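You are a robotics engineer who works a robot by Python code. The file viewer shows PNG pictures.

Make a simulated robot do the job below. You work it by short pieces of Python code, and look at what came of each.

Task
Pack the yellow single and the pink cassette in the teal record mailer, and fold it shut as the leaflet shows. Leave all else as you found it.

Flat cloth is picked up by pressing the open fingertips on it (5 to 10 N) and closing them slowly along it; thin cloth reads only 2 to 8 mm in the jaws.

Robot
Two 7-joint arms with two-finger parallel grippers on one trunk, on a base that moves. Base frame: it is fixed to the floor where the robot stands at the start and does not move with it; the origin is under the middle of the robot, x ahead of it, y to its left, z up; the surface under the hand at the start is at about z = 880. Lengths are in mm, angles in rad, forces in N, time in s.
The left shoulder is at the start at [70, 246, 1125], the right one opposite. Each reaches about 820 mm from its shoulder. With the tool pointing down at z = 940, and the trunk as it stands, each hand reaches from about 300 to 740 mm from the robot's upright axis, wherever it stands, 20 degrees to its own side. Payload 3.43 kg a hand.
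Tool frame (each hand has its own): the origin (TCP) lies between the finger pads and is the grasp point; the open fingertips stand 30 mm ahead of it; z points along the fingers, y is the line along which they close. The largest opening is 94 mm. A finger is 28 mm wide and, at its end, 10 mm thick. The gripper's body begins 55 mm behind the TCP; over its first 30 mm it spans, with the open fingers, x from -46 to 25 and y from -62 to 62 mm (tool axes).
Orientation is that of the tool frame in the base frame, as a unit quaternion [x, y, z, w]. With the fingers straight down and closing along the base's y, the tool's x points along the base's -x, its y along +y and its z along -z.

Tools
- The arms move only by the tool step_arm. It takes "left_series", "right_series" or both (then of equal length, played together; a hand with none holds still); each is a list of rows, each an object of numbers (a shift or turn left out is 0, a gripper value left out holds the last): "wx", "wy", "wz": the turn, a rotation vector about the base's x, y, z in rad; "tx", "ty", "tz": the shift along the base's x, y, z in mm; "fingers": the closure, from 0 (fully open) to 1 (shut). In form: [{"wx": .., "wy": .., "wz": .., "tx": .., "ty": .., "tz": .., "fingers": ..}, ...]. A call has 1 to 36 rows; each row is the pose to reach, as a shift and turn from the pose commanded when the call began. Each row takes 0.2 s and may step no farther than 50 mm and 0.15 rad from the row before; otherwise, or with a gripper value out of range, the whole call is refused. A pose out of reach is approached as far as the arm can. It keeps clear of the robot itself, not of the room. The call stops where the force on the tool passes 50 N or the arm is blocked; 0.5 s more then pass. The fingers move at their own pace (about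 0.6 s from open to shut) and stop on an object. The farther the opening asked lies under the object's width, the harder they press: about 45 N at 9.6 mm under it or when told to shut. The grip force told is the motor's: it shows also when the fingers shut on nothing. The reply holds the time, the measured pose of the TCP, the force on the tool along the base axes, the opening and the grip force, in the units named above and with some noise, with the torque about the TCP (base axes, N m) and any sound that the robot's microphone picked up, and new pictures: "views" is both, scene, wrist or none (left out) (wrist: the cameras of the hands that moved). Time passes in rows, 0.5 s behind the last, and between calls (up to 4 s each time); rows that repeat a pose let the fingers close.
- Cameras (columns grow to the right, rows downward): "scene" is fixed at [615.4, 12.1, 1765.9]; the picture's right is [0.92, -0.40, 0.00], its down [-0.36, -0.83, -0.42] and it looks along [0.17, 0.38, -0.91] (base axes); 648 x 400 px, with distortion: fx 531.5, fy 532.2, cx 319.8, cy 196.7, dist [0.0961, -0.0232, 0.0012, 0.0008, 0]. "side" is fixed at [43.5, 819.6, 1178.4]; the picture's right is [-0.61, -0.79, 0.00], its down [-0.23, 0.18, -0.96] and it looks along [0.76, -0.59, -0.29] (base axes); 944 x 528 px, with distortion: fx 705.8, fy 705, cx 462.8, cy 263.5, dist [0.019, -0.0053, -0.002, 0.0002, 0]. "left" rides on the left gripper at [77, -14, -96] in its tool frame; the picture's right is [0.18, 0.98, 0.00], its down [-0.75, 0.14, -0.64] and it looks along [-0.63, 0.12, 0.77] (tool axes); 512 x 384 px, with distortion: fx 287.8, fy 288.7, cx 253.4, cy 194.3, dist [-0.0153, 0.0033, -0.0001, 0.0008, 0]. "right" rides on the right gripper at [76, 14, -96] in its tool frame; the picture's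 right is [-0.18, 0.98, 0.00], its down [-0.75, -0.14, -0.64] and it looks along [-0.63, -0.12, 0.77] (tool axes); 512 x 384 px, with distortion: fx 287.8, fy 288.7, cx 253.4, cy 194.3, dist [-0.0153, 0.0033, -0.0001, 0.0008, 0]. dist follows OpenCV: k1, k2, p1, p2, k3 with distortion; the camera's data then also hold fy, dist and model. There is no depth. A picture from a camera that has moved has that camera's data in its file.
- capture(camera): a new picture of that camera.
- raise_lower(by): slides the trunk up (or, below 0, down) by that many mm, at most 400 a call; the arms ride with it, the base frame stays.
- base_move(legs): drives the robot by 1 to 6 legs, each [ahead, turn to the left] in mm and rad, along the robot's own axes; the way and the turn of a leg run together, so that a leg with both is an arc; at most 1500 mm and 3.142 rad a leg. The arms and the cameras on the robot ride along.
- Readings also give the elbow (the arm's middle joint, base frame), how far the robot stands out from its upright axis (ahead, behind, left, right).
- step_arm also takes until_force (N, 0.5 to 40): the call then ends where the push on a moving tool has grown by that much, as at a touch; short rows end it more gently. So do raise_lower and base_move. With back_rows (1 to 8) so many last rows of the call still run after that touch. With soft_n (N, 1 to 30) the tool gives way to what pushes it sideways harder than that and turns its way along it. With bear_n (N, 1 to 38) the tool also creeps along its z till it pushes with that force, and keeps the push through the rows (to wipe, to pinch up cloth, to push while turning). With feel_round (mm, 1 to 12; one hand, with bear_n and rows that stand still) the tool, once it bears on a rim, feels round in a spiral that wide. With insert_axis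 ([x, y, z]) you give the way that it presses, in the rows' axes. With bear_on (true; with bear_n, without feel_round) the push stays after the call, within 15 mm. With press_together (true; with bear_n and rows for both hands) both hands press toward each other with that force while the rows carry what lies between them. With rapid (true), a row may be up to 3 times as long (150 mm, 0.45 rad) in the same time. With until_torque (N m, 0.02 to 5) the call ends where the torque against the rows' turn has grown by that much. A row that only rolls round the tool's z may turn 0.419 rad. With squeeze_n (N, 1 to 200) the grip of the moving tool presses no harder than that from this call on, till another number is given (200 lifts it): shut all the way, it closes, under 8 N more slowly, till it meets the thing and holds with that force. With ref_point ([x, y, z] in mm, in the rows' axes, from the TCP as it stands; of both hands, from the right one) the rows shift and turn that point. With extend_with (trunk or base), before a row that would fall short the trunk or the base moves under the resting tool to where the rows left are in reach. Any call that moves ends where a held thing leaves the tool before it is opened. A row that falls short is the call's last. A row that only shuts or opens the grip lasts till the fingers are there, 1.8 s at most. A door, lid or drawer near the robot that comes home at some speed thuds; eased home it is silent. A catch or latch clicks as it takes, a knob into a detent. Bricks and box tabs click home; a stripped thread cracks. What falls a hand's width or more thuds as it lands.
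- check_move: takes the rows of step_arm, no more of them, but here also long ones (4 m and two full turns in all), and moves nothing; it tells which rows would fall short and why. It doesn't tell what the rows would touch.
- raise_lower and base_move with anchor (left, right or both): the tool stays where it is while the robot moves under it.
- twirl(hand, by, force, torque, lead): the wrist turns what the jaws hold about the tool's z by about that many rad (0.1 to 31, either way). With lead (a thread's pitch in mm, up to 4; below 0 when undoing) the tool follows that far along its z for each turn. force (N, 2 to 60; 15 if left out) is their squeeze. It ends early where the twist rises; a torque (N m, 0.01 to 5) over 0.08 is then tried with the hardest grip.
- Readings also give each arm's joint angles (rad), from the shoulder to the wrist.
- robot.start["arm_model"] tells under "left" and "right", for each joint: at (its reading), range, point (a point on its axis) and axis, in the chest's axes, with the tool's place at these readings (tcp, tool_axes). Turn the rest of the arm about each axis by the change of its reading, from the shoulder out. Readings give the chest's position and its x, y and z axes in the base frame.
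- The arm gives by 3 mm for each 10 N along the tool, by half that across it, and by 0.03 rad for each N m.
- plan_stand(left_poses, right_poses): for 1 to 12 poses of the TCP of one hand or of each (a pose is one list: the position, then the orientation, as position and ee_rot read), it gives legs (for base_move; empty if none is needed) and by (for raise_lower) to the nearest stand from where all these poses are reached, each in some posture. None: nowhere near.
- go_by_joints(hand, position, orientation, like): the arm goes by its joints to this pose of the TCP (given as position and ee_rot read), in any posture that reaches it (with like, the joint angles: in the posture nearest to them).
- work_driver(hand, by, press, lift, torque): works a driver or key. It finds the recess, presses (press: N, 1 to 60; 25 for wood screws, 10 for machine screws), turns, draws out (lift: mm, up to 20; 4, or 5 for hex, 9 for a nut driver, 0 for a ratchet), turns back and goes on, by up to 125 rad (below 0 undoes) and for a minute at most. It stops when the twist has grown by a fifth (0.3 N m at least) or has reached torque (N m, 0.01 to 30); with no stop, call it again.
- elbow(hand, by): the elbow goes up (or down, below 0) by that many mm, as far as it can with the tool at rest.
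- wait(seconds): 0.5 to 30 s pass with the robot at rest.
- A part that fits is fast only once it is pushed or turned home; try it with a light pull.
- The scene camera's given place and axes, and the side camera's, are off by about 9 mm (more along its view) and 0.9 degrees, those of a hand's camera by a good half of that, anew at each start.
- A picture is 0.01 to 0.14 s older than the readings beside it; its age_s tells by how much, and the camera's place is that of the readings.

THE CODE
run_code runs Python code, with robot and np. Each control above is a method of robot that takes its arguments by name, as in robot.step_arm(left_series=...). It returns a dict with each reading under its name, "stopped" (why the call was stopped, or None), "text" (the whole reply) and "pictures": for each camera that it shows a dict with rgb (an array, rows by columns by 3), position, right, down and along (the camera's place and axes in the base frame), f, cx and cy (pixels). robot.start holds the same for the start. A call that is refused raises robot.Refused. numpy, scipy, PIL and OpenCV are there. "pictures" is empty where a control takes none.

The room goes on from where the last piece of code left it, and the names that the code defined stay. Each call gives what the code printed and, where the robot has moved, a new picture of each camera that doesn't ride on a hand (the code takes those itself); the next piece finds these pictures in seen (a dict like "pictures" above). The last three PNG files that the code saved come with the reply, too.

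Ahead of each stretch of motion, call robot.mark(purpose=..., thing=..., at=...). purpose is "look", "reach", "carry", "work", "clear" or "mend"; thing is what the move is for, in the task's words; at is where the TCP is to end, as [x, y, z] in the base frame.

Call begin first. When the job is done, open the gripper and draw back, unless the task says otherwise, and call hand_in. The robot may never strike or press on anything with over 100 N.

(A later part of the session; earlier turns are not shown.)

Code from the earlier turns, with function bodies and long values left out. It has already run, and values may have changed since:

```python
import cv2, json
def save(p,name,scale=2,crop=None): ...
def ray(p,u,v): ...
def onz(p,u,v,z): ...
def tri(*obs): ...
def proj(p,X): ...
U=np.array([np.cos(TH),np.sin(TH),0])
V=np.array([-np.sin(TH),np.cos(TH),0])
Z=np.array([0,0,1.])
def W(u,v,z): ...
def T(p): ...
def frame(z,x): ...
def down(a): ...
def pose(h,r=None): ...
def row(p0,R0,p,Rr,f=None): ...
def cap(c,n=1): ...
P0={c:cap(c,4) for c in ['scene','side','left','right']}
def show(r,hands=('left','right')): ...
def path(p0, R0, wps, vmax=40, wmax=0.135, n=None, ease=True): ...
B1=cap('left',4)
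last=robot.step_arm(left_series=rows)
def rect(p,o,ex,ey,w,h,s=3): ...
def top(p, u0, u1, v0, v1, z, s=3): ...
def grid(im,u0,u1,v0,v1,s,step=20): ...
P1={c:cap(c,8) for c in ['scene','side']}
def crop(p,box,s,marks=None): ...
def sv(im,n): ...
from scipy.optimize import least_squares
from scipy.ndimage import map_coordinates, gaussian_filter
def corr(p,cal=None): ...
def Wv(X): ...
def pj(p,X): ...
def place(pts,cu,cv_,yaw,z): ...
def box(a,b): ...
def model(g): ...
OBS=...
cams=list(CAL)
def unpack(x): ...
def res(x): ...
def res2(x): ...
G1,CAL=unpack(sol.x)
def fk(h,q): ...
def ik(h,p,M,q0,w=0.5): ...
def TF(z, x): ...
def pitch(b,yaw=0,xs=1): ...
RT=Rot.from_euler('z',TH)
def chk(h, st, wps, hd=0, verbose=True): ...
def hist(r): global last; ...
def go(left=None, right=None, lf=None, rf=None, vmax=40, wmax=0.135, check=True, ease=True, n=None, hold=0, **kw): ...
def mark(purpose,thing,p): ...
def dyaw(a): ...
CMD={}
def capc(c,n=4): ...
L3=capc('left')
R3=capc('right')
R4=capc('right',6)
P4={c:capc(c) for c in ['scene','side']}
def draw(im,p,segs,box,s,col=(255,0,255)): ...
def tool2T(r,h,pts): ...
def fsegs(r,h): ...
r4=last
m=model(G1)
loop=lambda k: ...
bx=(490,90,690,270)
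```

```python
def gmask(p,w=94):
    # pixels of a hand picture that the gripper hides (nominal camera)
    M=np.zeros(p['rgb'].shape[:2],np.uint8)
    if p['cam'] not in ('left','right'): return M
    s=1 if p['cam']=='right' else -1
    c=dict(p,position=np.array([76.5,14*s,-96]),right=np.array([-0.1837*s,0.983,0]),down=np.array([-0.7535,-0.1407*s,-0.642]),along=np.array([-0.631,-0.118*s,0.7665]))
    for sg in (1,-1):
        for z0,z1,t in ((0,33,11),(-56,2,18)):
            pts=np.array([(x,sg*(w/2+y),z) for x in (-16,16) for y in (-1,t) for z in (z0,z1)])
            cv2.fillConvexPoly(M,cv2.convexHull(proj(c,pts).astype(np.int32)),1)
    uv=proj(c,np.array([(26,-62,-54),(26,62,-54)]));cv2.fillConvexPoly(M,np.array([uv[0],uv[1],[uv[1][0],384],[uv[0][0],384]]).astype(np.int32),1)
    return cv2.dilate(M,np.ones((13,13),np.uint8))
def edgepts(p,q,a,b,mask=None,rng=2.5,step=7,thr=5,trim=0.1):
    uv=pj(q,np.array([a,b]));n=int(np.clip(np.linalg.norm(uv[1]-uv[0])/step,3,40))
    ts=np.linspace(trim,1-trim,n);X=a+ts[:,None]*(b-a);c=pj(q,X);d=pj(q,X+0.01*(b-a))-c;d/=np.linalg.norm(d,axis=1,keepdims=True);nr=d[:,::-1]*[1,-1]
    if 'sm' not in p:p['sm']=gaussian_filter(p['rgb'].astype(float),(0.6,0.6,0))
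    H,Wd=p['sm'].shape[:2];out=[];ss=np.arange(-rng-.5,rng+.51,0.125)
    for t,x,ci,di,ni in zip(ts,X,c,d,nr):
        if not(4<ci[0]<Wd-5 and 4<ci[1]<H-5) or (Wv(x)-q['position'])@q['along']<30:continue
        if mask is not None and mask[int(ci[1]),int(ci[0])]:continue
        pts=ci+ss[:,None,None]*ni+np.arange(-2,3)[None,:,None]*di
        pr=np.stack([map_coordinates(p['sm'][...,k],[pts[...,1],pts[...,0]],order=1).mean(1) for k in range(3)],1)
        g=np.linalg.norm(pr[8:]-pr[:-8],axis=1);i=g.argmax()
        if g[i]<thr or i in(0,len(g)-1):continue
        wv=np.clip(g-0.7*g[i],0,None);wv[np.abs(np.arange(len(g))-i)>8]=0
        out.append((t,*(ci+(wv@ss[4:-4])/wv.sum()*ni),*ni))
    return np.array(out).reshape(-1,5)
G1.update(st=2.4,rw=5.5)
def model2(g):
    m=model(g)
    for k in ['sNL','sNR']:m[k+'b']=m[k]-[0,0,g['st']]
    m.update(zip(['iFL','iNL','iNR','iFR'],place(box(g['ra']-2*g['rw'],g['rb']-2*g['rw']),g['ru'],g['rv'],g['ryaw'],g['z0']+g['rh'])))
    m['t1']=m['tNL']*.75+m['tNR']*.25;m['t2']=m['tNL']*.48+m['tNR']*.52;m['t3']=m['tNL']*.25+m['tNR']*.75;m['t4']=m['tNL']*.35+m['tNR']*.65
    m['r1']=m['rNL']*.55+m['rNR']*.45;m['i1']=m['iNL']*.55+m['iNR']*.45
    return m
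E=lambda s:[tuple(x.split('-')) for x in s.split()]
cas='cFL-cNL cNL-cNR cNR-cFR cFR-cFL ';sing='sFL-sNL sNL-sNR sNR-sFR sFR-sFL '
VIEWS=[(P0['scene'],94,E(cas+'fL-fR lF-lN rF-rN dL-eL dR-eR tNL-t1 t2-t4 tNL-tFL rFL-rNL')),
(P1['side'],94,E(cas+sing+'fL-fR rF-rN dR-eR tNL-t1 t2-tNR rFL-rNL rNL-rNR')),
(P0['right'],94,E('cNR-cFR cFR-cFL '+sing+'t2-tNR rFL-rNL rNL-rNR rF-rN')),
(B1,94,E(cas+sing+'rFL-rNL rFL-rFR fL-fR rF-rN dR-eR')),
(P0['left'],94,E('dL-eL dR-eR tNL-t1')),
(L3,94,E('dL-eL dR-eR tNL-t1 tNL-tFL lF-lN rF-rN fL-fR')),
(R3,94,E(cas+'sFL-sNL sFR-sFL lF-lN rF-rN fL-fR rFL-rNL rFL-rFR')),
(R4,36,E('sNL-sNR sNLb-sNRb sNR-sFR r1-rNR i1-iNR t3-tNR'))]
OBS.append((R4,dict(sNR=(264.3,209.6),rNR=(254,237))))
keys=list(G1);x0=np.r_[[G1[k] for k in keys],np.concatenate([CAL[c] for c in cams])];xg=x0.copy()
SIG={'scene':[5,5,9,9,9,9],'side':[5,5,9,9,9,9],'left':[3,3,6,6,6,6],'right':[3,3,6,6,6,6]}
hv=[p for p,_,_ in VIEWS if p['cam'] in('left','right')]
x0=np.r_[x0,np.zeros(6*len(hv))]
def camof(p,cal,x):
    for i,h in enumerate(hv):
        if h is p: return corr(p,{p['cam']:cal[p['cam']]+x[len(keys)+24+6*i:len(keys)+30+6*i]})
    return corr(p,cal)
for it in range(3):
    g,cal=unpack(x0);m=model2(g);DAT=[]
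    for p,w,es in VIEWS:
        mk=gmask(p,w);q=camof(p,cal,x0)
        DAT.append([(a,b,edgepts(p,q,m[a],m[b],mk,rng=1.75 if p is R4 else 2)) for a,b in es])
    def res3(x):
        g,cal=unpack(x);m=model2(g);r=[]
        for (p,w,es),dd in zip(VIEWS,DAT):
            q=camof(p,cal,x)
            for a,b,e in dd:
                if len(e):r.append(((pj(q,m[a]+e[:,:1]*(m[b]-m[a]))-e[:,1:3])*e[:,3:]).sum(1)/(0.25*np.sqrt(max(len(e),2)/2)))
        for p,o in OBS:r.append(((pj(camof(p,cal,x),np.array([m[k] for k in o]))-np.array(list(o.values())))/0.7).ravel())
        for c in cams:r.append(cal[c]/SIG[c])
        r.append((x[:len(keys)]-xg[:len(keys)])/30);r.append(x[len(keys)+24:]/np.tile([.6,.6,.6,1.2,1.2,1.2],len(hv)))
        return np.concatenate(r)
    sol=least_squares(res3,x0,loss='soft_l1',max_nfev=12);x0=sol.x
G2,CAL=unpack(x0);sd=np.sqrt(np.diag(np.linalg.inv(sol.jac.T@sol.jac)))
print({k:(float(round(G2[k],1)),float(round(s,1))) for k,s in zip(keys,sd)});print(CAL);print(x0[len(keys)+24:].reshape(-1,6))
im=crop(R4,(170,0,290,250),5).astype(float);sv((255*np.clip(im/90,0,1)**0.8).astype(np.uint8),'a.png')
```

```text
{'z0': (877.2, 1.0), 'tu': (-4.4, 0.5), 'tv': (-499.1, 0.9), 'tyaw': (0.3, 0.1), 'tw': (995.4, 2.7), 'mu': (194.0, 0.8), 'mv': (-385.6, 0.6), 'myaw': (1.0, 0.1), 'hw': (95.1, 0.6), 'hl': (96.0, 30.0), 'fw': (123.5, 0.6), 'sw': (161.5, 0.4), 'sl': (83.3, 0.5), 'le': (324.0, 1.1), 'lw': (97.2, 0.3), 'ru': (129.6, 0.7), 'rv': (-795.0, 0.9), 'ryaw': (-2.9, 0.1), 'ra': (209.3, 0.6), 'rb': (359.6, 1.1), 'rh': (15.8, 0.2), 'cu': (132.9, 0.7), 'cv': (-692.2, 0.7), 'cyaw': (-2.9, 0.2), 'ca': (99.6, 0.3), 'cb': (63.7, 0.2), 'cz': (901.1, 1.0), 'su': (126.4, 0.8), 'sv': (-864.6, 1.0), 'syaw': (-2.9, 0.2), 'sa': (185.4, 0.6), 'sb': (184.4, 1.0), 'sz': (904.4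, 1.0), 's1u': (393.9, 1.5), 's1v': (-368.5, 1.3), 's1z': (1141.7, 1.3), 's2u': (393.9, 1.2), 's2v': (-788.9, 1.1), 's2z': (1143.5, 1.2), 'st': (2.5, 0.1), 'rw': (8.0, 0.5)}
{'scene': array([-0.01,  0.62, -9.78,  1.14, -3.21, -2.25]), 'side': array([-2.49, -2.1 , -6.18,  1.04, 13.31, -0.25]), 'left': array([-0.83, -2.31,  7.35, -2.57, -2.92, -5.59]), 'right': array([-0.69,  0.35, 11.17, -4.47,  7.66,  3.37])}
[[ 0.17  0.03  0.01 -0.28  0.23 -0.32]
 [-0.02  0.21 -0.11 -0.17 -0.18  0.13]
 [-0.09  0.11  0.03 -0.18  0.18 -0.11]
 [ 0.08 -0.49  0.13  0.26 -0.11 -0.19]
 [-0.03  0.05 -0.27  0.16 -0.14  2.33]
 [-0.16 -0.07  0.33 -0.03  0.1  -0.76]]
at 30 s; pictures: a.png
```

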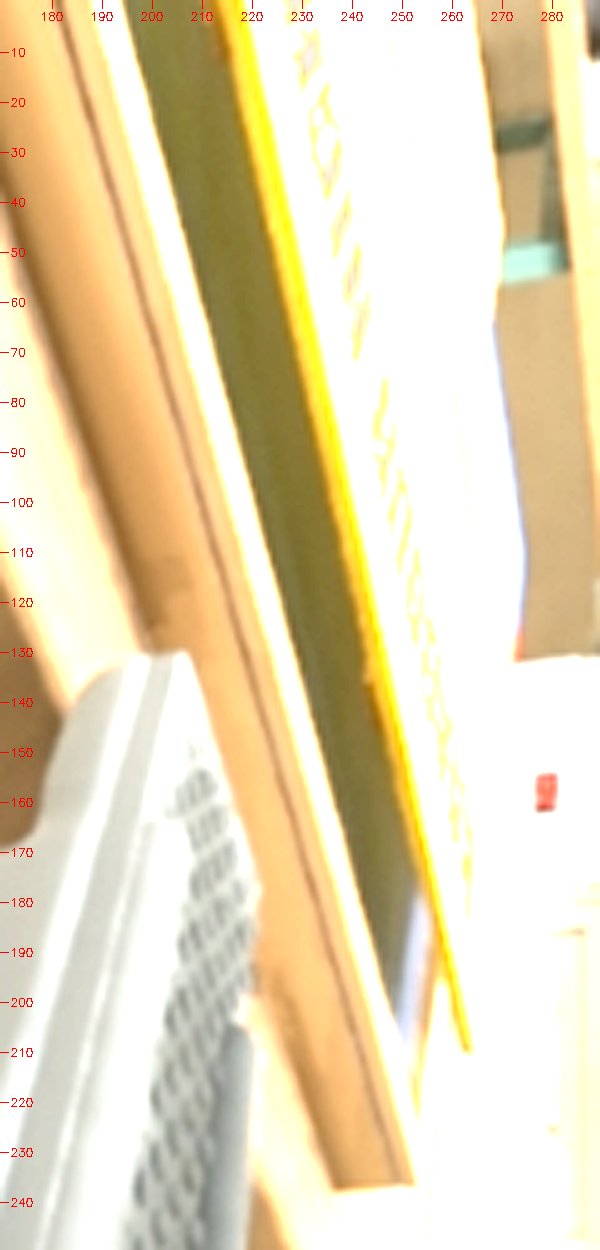

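```python
s0=robot.start
FO=[(P0['right'],s0,'right',[((1,1),(355.5,104)),((-1,1),(353.3,157.5)),((1,-1),(147.5,142)),((-1,-1),(167.8,185.8))]),
(R4,r4,'right',[((1,1),(289.5,115.5)),((1,-1),(206.5,130)),((-1,-1),(221.5,176))]),
(P0['left'],s0,'left',[((1,-1),(155.8,108.8)),((-1,-1),(157,155.8)),((1,1),(358.3,145.8)),((-1,1),(337.8,188.3))]),
(P0['side'],s0,'left',[((-1,-1),(621.5,221.8)),((1,-1),(653,228.8)),((1,1),(553,250.5))]),
(P4['side'],r4,'right',[((1,1),(691,228.3)),((1,-1),(691,252.5))])]
def res4(x):
    f=x[-3:];x=x[:-3];g,cal=unpack(x);r=[res3(x)]
    for p,rr,h,oo in FO:
        X=tool2T(rr,h,[(a*f[0],b*(rr[h+'_width']/2+f[1]),f[2]) for (a,b),_ in oo])
        r.append(((pj(corr(p,cal),X)-np.array([o for _,o in oo]))/1.0).ravel())
    r.append((f-[13.5,0,30])/[1.5,0.7,1])
    return np.concatenate(r)
sol=least_squares(res4,np.r_[x0,13.5,0,30],loss='soft_l1',max_nfev=25);x0=sol.x[:-3];FG=sol.x[-3:];print(FG,sol.fun[-35:])
G2,CAL=unpack(x0);print({k:float(round(G2[k],1)) for k in keys});print(CAL)
def onzT(p,x,y,z): return T(onz(corr(p),x,y,z))
print('riser bits',onzT(R4,213.5,10,889),onzT(R4,244,140,889))
m=model2(G2);print({k:m[k] for k in ['sNL','sNR','rNL','rNR']})
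print(last['text'])
```

```text
[13.32  0.73 30.07] [-1.91  0.69 -1.91 -1.13 -2.9  -0.76 -1.91 -0.6   4.89 -0.09  4.74 -0.14  4.05  0.45 -0.09  0.37  0.2   3.21  0.39 -0.66  0.23 -0.69  0.42 -1.15  0.18 -1.07
  0.2   0.86  0.2  -0.89  0.04  0.04 -0.12  1.04  0.07]
{'z0': 877.5, 'tu': -5.0, 'tv': -498.8, 'tyaw': 0.3, 'tw': 996.1, 'mu': 193.8, 'mv': -385.3, 'myaw': 1.0, 'hw': 95.3, 'hl': 96.0, 'fw': 123.8, 'sw': 161.8, 'sl': 83.5, 'le': 324.7, 'lw': 97.4, 'ru': 129.4, 'rv': -795.0, 'ryaw': -2.8, 'ra': 209.7, 'rb': 359.6, 'rh': 15.8, 'cu': 132.6, 'cv': -692.3, 'cyaw': -2.8, 'ca': 99.8, 'cb': 63.8, 'cz': 901.4, 'su': 126.3, 'sv': -864.8, 'syaw': -2.9, 'sa': 185.9, 'sb': 184.2, 'sz': 904.6, 's1u': 393.9, 's1v': -367.9, 's1z': 1142.7, 's2u': 394.3, 's2v': -789.0, 's2z': 1144.2, 'st': 2.5, 'rw': 8.0}
{'scene': array([ -0.65,  -0.04, -11.72,   0.71,  -2.93,  -2.89]), 'side': array([-0.91, -3.03, -8.63,  0.36, 11.77, -0.21]), 'left': array([ 0.36, -2.26,  6.44, -2.63, -3.92, -6.96]), 'right': array([-1.26, -0.83, 10.32, -7.07,  8.71,  3.58])}
riser bits [  85.56 -817.16  889.  ] [  80.72 -915.45  889.  ]
{'sNL': array([  38.06, -768.11,  904.62]), 'sNR': array([  28.84, -952.12,  904.62]), 'rNL': array([  33.55, -610.24,  893.29]), 'rNR': array([  15.72, -969.41,  893.29])}
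clock: 30.4
left_position: [492.6, 580.0, 1226.6]
left_ee_rot: [-0.063, 0.998, 0.001, -0.003]
left_wrist_force: [-1.0, 0.0, 0.6]
left_torque: [0.0, -0.03, 0.04]
left_width: 94.1
left_grasp_force: 0.1
left_joint angles: [1.595, 1.319, 2.042, 2.046, -0.182, -2.691, 1.92]
left_elbow: [237.6, 737.9, 1270.5]
right_position: [585.3, -77.7, 921.7]
right_ee_rot: [0.497, 0.551, 0.499, 0.448]
right_wrist_force: [0.4, -0.7, -0.5]
right_torque: [0.05, 0.02, 0.01]
right_width: 36.1
right_grasp_force: 0.1
right_joint angles: [1.552, 1.18, 0.34, 2.135, -1.532, 1.763, 0.375]
right_elbow: [393.0, -278.4, 1223.8]
right joints allow a turn about the tool's z of: [2.618, -3.316]
trunk travel left (down, up): [-835.0, 5.0]
robot x, y, heading: [135.5, 204.0, 0.128]
stands out: [457.0, 272.0, 591.0, 589.0]
chest position: [139.5, 200.9, 1254.0]
chest axes: [[0.9913, 0.1313, 0.0004], [-0.1313, 0.9913, 0.0002], [-0.0004, -0.0003, 1.0]]
at 30 s; pictures: none, as the robot has not moved
```

```python
CMD={}
mark('reach','yellow single',(122,-864.5,946))
r=go(right=[((-28,-857,952),pitch(15,-2.9)),((60,-861,966),pitch(32,-2.9)),((122,-864.5,952),pitch(40,-2.9))])
def cur(h):
    p,Rr=CMD.get(h) or pose(h);return T(p),RT.inv()*Rr
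def nudge(h,d,step=1.0,**kw):
    d=np.array(d,float);n=int(np.ceil(np.linalg.norm(d)/step));dw=d[0]*U+d[1]*V+d[2]*Z
    p0,R0=CMD.get(h) or pose(h);f=kw.pop('f',None);hold=kw.pop('hold',0)
    rows=[row(p0,R0,p0+dw*(i+1)/n,R0,f) for i in range(n)];rows+=[rows[-1]]*hold
    r=hist(getattr(robot,'step_arm')(**{h+'_series':rows},**kw))
    CMD[h]=(p0+dw,R0) if r['stopped'] is None and 'bear_n' not in kw else None
    show(r,(h,));return r
r=nudge('right',(0,0,-11),step=0.9,until_force=2)
print(r['text'])
R5=capc('right');sv(crop(R5,(0,0,512,384),2),'a.png')
```

```text
t 32.4 stopped None
right T [ 125.19 -864.98  950.5 ] F(uvz) [ 0.03  0.2  -0.9 ] w 36.1 g 0.2 z [0.77, -0.04, -0.64] x [0.05, 1.0, -0.0] q [2.08, 0.89, 0.344, 1.888, -0.04, 0.653, 0.374] elb [-205.16 -979.86 1323.9 ]
t 34.2 stopped stopped in row 6 (right hand): the force on the tool changed by as much as was asked; the commanded pose now lies on the row's line, as far along as the tool got
right T [ 124.19 -864.22  947.8 ] F(uvz) [ 0.38 -0.16  0.9 ] w 36.0 g 0.0 z [0.77, -0.04, -0.64] x [0.05, 1.0, -0.0] q [2.066, 0.888, 0.351, 1.887, -0.051, 0.66, 0.379] elb [-206.33 -981.5  1320.7 ]
clock: 34.2
left_position: [493.1, 580.5, 1226.1]
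left_ee_rot: [-0.063, 0.998, 0.001, -0.004]
left_wrist_force: [0.1, 0.1, 0.2]
left_torque: [-0.01, -0.04, -0.02]
left_width: 94.1
left_grasp_force: 0.0
left_joint angles: [1.585, 1.321, 2.047, 2.049, -0.194, -2.681, 1.909]
left_elbow: [233.8, 738.1, 1268.4]
right_position: [756.4, -58.6, 947.8]
right_ee_rot: [0.606, 0.674, 0.314, 0.283]
right_wrist_force: [0.4, -0.1, 0.9]
right_torque: [-0.01, 0.0, 0.01]
right_width: 36.0
right_grasp_force: 0.0
right_joint angles: [2.066, 0.888, 0.351, 1.887, -0.051, 0.66, 0.379]
right_elbow: [448.0, -225.6, 1320.7]
right joints allow a turn about the tool's z of: [3.491, -3.491]
trunk travel left (down, up): [-835.0, 5.0]
robot x, y, heading: [135.5, 204.0, 0.13]
stands out: [619.0, 272.0, 592.0, 544.0]
chest position: [140.0, 202.5, 1255.3]
chest axes: [[0.9913, 0.1314, -0.0001], [-0.1314, 0.9913, -0.0001], [0.0, 0.0001, 1.0]]
stopped in row 6 (right hand): the force on the tool changed by as much as was asked; the commanded pose now lies on the row's line, as far along as the tool got
at 34 s; pictures: scene, side, a.png
```

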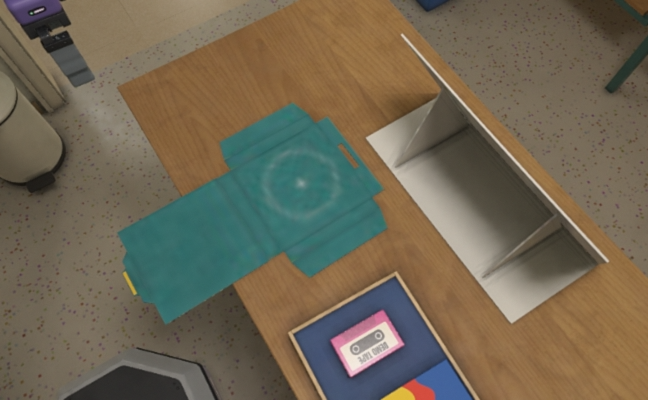

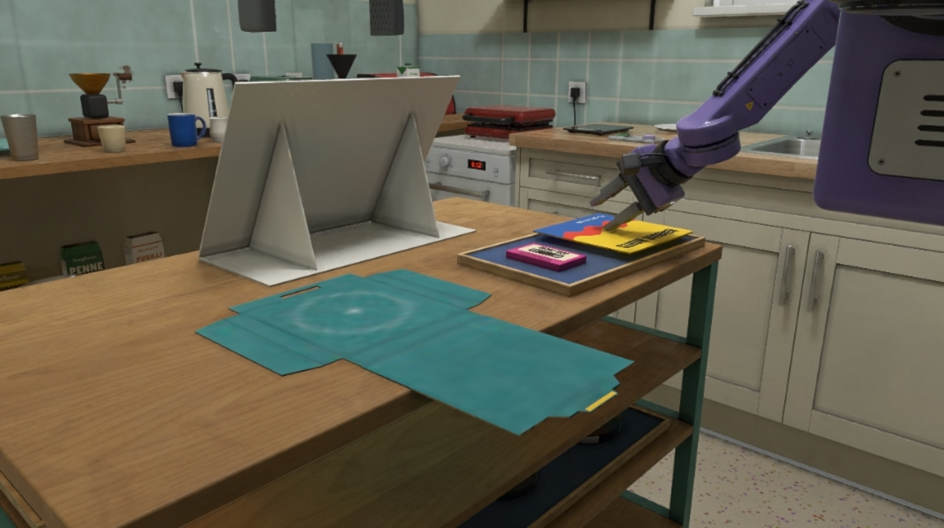

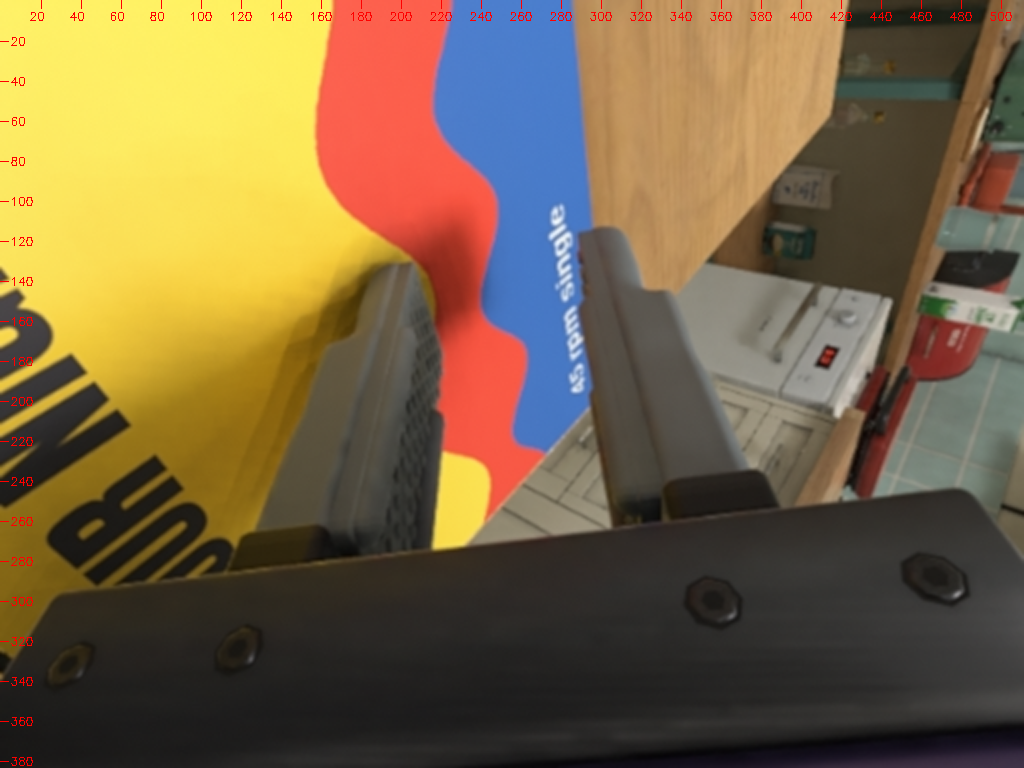

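```python
def rd(n=8):
    rs=[robot.capture(camera='scene') for i in range(n)];r=dict(rs[-1])
    for k in r:
        if k.endswith(('_position','_wrist_force','_torque','_width')): r[k]=np.mean([x[k] for x in rs],0)
    return r,rs
a,rs=rd();show(a);print([x['clock'] for x in rs]);print(np.array([x['right_wrist_force'] for x in rs]).T);print(np.array([x['right_position'] for x in rs]).T)
```

```text
Traceback (most recent call last):
  File "code21", line 7, in <module>
    a,rs=rd();show(a);print([x['clock'] for x in rs]);print(np.array([x['right_wrist_force'] for x in rs]).T);print(np.array([x['right_position'] for x in rs]).T)
              ~~~~^^^
  File "code5", line 12, in show
    print('t',r['clock'],'stopped',r['stopped'])
              ~^^^^^^^^^
KeyError: 'clock'
at 34 s; pictures: none, as the robot has not moved
```

```python
def Fz(h='right'): return last[h+'_wrist_force'][2]
mark('work','yellow single',(97,-863,946.5))
r=nudge('right',(0,0,-0.9),step=1)
if Fz()<2: r=nudge('right',(0,0,-1),step=1)
if Fz()>2:
    r=nudge('right',(-27,1.4,0),step=5)
R5=capc('right');P5=capc('side');sv(crop(P5,(520,170,760,300),6),'a.png')
```

```text
t 34.7 stopped None
right T [ 124.09 -864.2   947.7 ] F(uvz) [0.72 0.7  3.  ] w 35.8 g 0.1 z [0.77, -0.04, -0.64] x [0.05, 1.0, -0.0] q [2.065, 0.888, 0.351, 1.885, -0.052, 0.661, 0.379] elb [-206.33 -981.5  1320.7 ]
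t 36.2 stopped None
right T [  98.16 -862.37  947.  ] F(uvz) [2.53 0.01 4.6 ] w 35.6 g 0.1 z [0.77, -0.04, -0.64] x [0.05, 1.0, -0.0] q [2.107, 0.951, 0.309, 1.981, -0.122, 0.726, 0.36] elb [-219.35 -995.45 1323.  ]
at 36 s; pictures: scene, side, a.png
```

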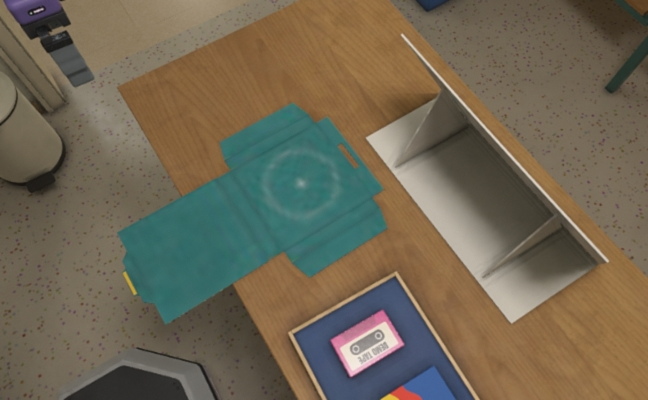

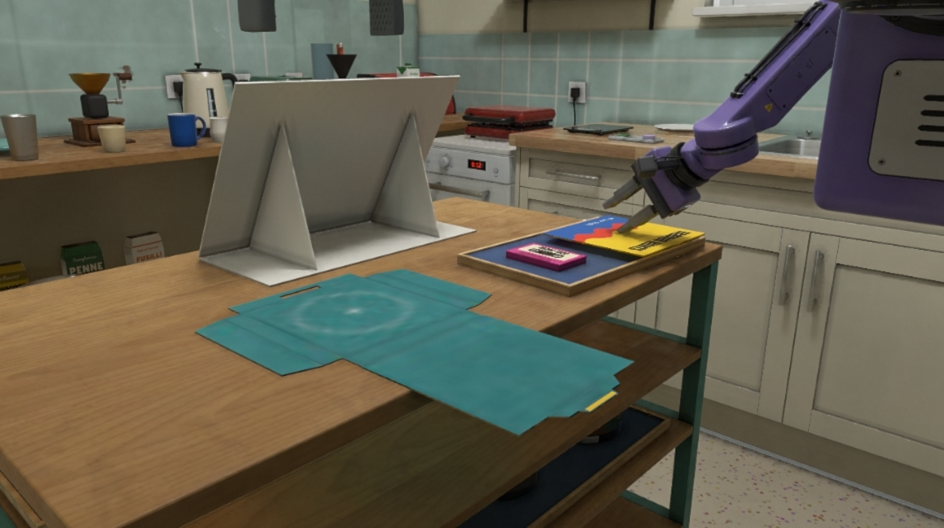

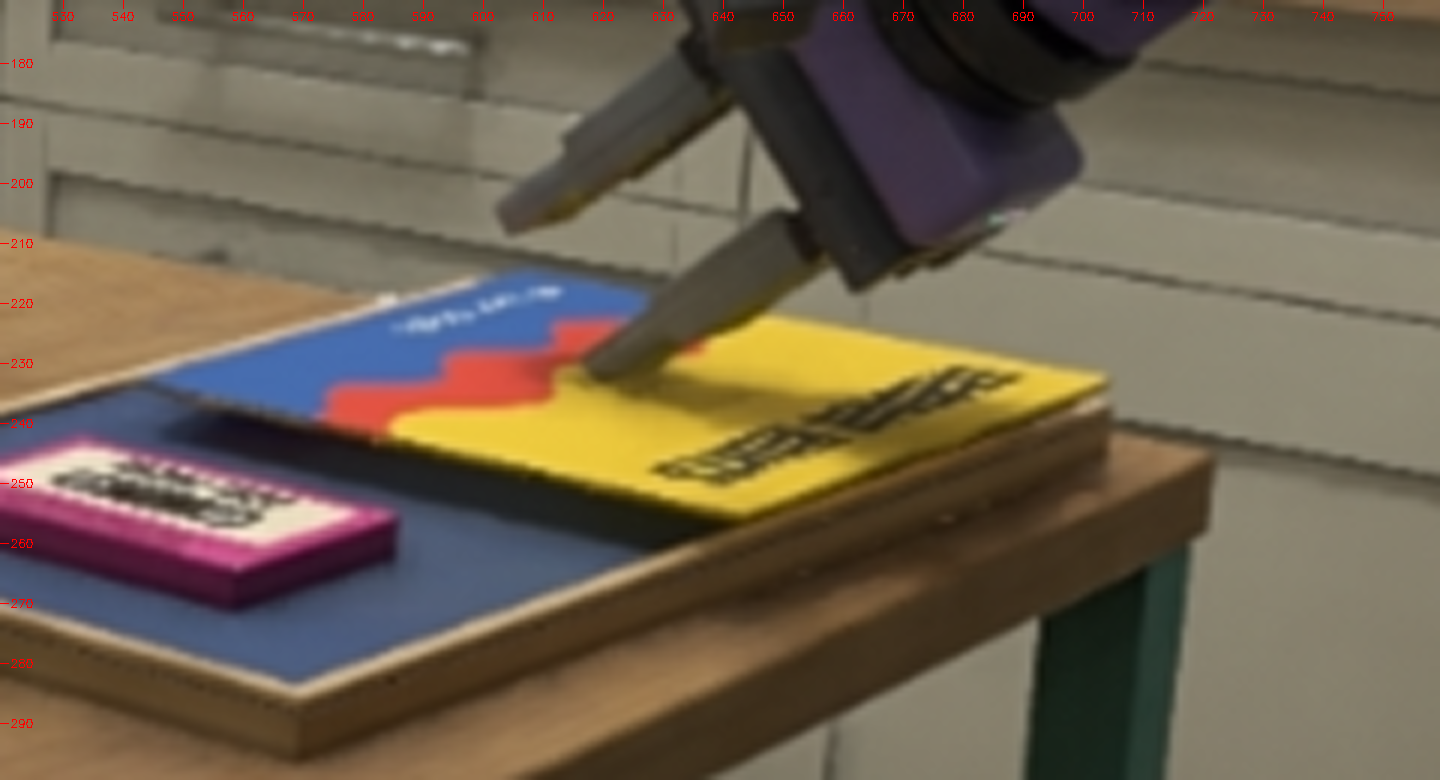

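```python
r=nudge('right',(-5,0.25,0),step=5)
mark('reach','yellow single',(-40,-856.2,919))
r=go(right=[((80,-861.5,960),pitch(37,-2.9)),((0,-858,958),pitch(20,-2.9)),((-45,-856,938),pitch(6,-2.9)),((-42,-856.2,919),pitch(1,-2.9))])
R6=capc('right');P6=capc('side');r6=last
def fitrect(views,x,size,z,es='FL-NL NL-NR NR-FR FR-FL',rng=3,its=3,free=(0,1,2)):
    # x=(u,v,yaw,dz) of a level rectangle, from its edges
    x=np.array(x,float)
    def mm(x): return dict(zip(['FL','NL','NR','FR'],place(box(*size),x[0],x[1],x[2],z+x[3])))
    for it in range(its):
        m=mm(x);D=[]
        for v in views:
            p,w=v[:2];q=corr(p);mk=gmask(p,w)
            for a,b in E(v[2] if len(v)>2 else es):D.append((q,a,b,edgepts(p,q,m[a],m[b],mk,rng=rng if it==0 else 2)))
        def f(y):
            xx=x.copy();xx[list(free)]=y;m=mm(xx);return np.concatenate([((pj(q,m[a]+e[:,:1]*(m[b]-m[a]))-e[:,1:3])*e[:,3:]).sum(1) for q,a,b,e in D if len(e)])
        s=least_squares(f,x[list(free)],loss='soft_l1',f_scale=0.4);x[list(free)]=s.x
    print('fit',x,'n',len(s.fun),'rms',np.sqrt((s.fun**2).mean()).round(2));return x,mm(x)
xs,ms=fitrect([(P6,94)],(95.3,-863.2,-2.9,0),(185,184.5),904.6)
xs,ms=fitrect([(P6,94),(R6,36,'NL-NR NR-FR')],xs,(185,184.5),904.6,free=(0,1,2,3))
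rl=lambda m:[(m[a],m[b]) for a,b in E('FL-NL NL-NR NR-FR FR-FL')]
bx=(100,0,400,290);sv(draw(crop(R6,bx,4),R6,rl(ms)+fsegs(r6,'right'),bx,4),'a.png')
```

```text
t 37.0 stopped None
right T [  92.31 -862.26  948.8 ] F(uvz) [3.04 0.64 4.4 ] w 35.8 g 0.1 z [0.77, -0.04, -0.64] x [0.05, 1.0, -0.0] q [2.121, 0.963, 0.297, 2.002, -0.131, 0.735, 0.353] elb [-222.98 -997.31 1320.8 ]
t 38.9 stopped None
right T [ -42.92 -857.08  920.3 ] F(uvz) [ 0.59 -0.09  0.9 ] w 36.2 g 0.1 z [1.0, -0.05, -0.02] x [0.05, 1.0, 0.0] q [1.443, 1.119, 0.414, 2.058, -1.628, 1.901, 0.351] elb [ -254.   -1015.73  1211.6 ]
fit [ 100.42 -863.5    -1.9     0.  ] n 45 rms 0.66
fit [  99.2  -861.     -2.32    0.7 ] n 95 rms 0.48
at 39 s; pictures: scene, side, a.png
```

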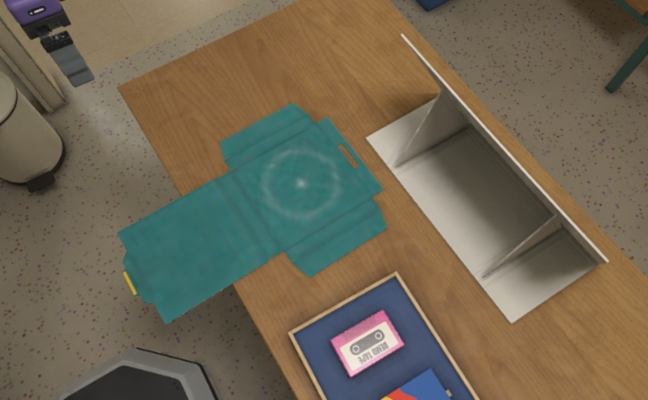

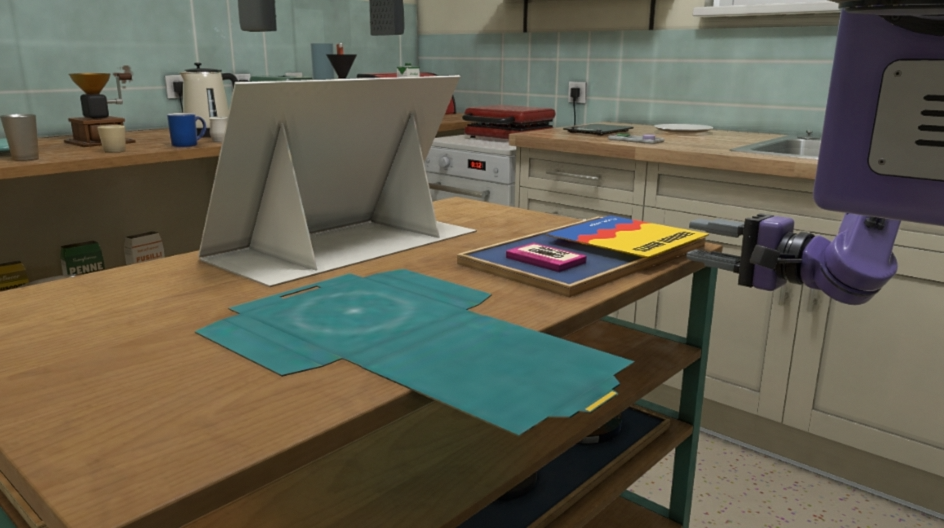

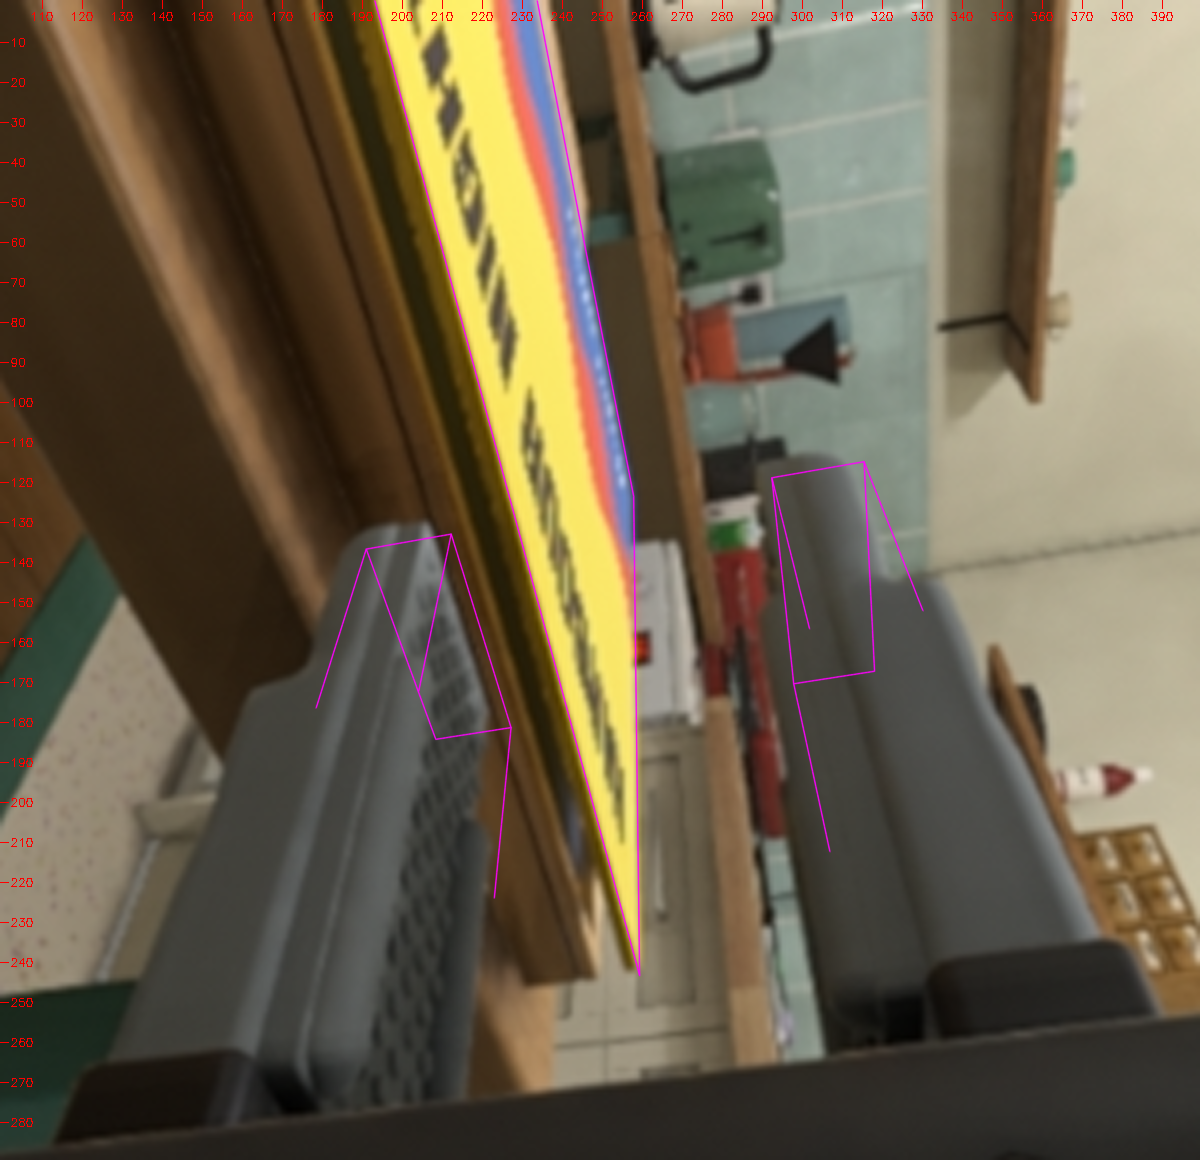

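```python
def seq(**hs):
    # explicit rows: lists of (p,R,f) in the table frame
    kw={k:hs.pop(k) for k in list(hs) if k not in('left','right')};args={}
    for h,w in hs.items():
        p0,R0=CMD.get(h) or pose(h);args[h+'_series']=[row(p0,R0,Wv(p),RT*Rw,f) for p,Rw,f in w]
    t=robot.check_move(**args)['text']
    if 'every row is in reach' not in t: print('NOT MOVED:',t);return None
    r=hist(robot.step_arm(**args,**kw))
    for h,w in hs.items(): CMD[h]=(Wv(w[-1][0]),RT*w[-1][1]) if r['stopped'] is None and not any(k in kw for k in ('bear_n','soft_n')) else None
    show(r,tuple(hs));return r
ps=np.array([T(robot.capture(camera='right')['pictures']['right']['position']) for i in range(10)]);print(ps.mean(0),ps.std(0))
Rg=pitch(1,-2.3)
mark('reach','yellow single',(-10.5,-857,907))
r=seq(right=[((-42,-856,916),Rg,.85),((-41,-856,910),Rg,.85),((-36,-856.1,907),Rg,.85),((-24,-856.5,906.8),Rg,.85),((-15,-856.8,906.8),Rg,.85),((-10.5,-857,906.8),Rg,.85)])
R7=capc('right');r7=last
bx=(100,0,400,290);sv(crop(R7,bx,4),'a.png')
```

```text
[-133.65 -773.94  935.1 ] [0. 0. 0.]
t 40.5 stopped None
right T [ -11.26 -855.96  906.2 ] F(uvz) [ 0.64  0.2  -0.3 ] w 14.1 g 0.1 z [1.0, -0.04, -0.02] x [0.04, 1.0, 0.0] q [1.429, 1.026, 0.445, 1.958, -1.539, 1.869, 0.419] elb [ -229.57 -1003.87  1205.9 ]
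at 41 s; pictures: scene, side, a.png
```

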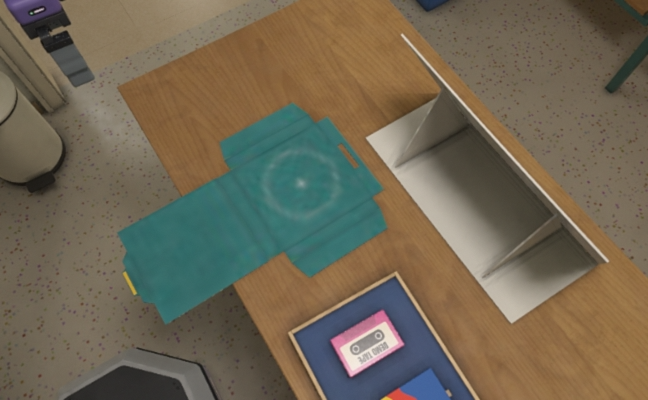

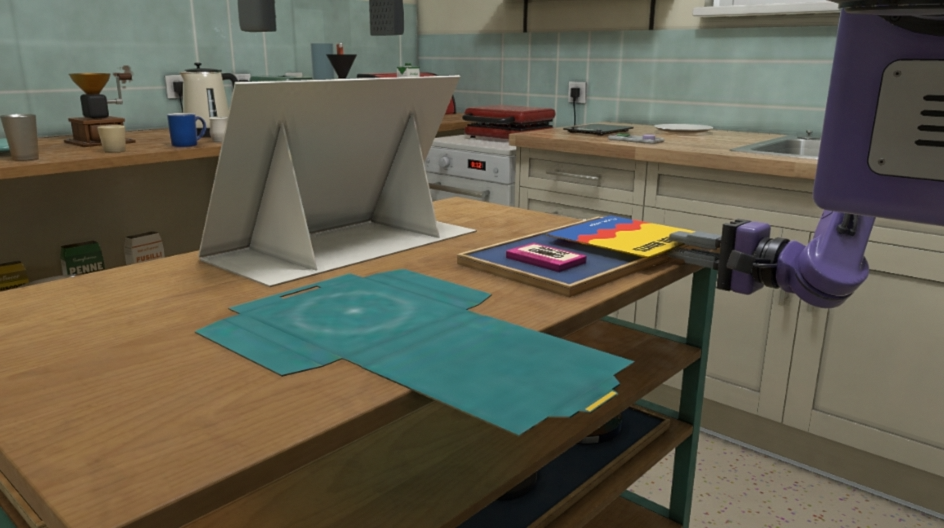

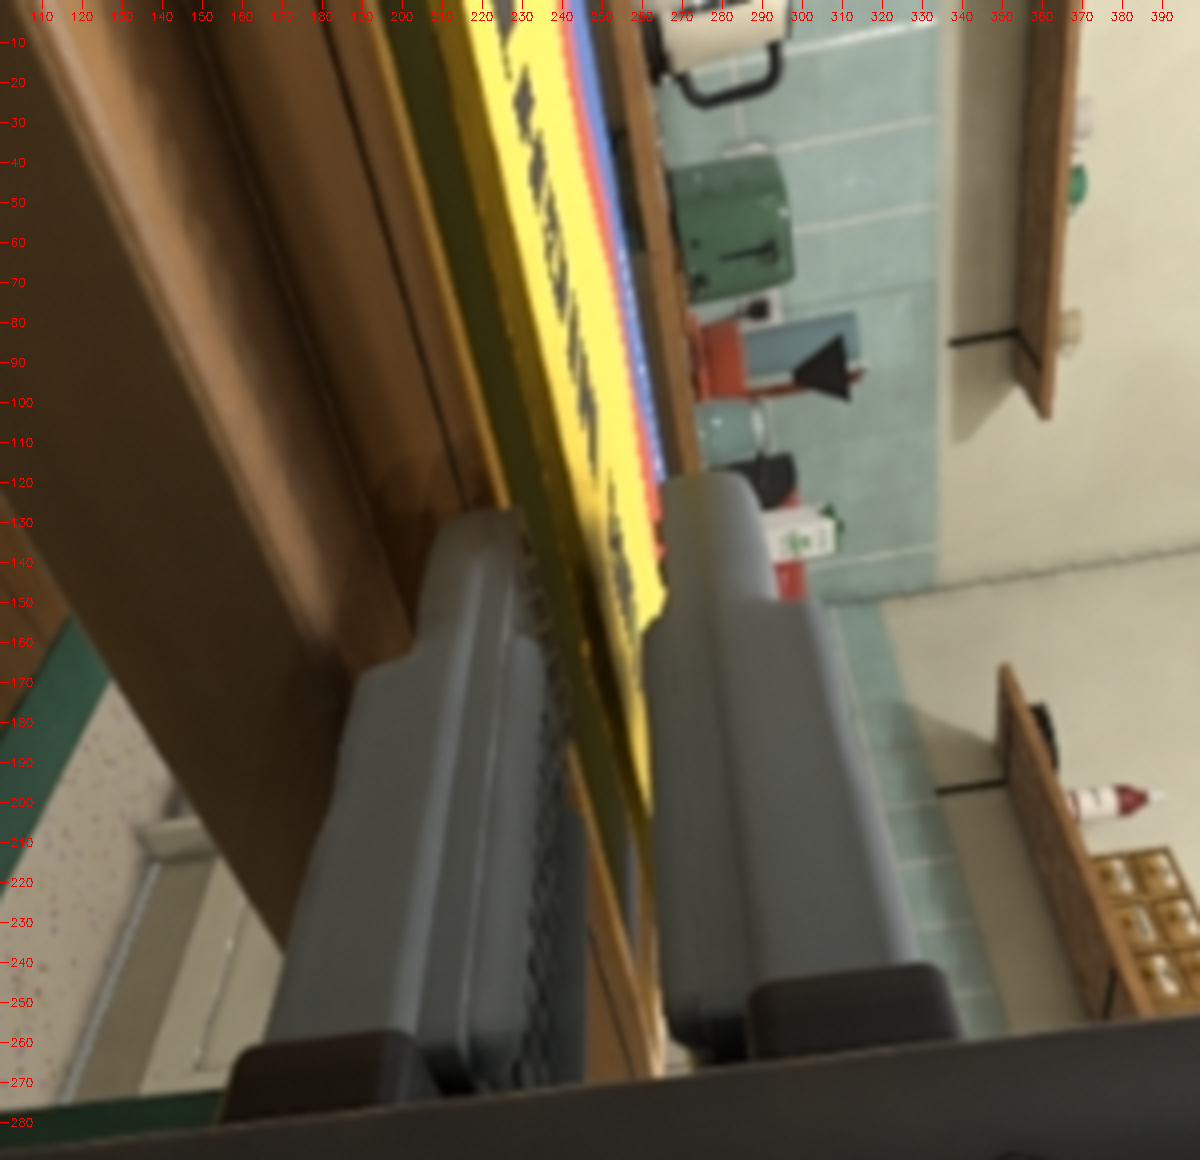

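```python
r=seq(right=[((-10.5,-857,906.8),Rg,1.0)])
mark('carry','yellow single',(-10,-850,950))
r=go(right=[((-10.5,-857,925),pitch(0,-2.3)),((-8,-845,952),pitch(1,-2))],vmax=20)
R8=capc('right');r8=last;P8={c:capc(c) for c in['scene','side']}
sv(crop(R8,(100,0,400,290),3),'a.png');sv(crop(P8['side'],(500,140,800,300),5),'b.png')
```

```text
t 41.1 stopped None
right T [ -10.93 -855.81  906.5 ] F(uvz) [-0.45  0.37  0.  ] w 1.5 g 44.8 z [1.0, -0.04, -0.02] x [0.04, 1.0, -0.0] q [1.433, 1.028, 0.445, 1.96, -1.536, 1.864, 0.414] elb [ -232.95 -1005.37  1207.1 ]
t 42.4 stopped None
right T [  -7.67 -845.29  952.  ] F(uvz) [-0.48  0.18 -0.7 ] w 1.5 g 45.2 z [1.0, -0.04, -0.02] x [0.04, 1.0, -0.0] q [1.599, 1.131, 0.396, 2.117, -1.499, 1.766, 0.363] elb [ -251.76 -1019.52  1233.3 ]
at 42 s; pictures: scene, side, a.png, b.png
```

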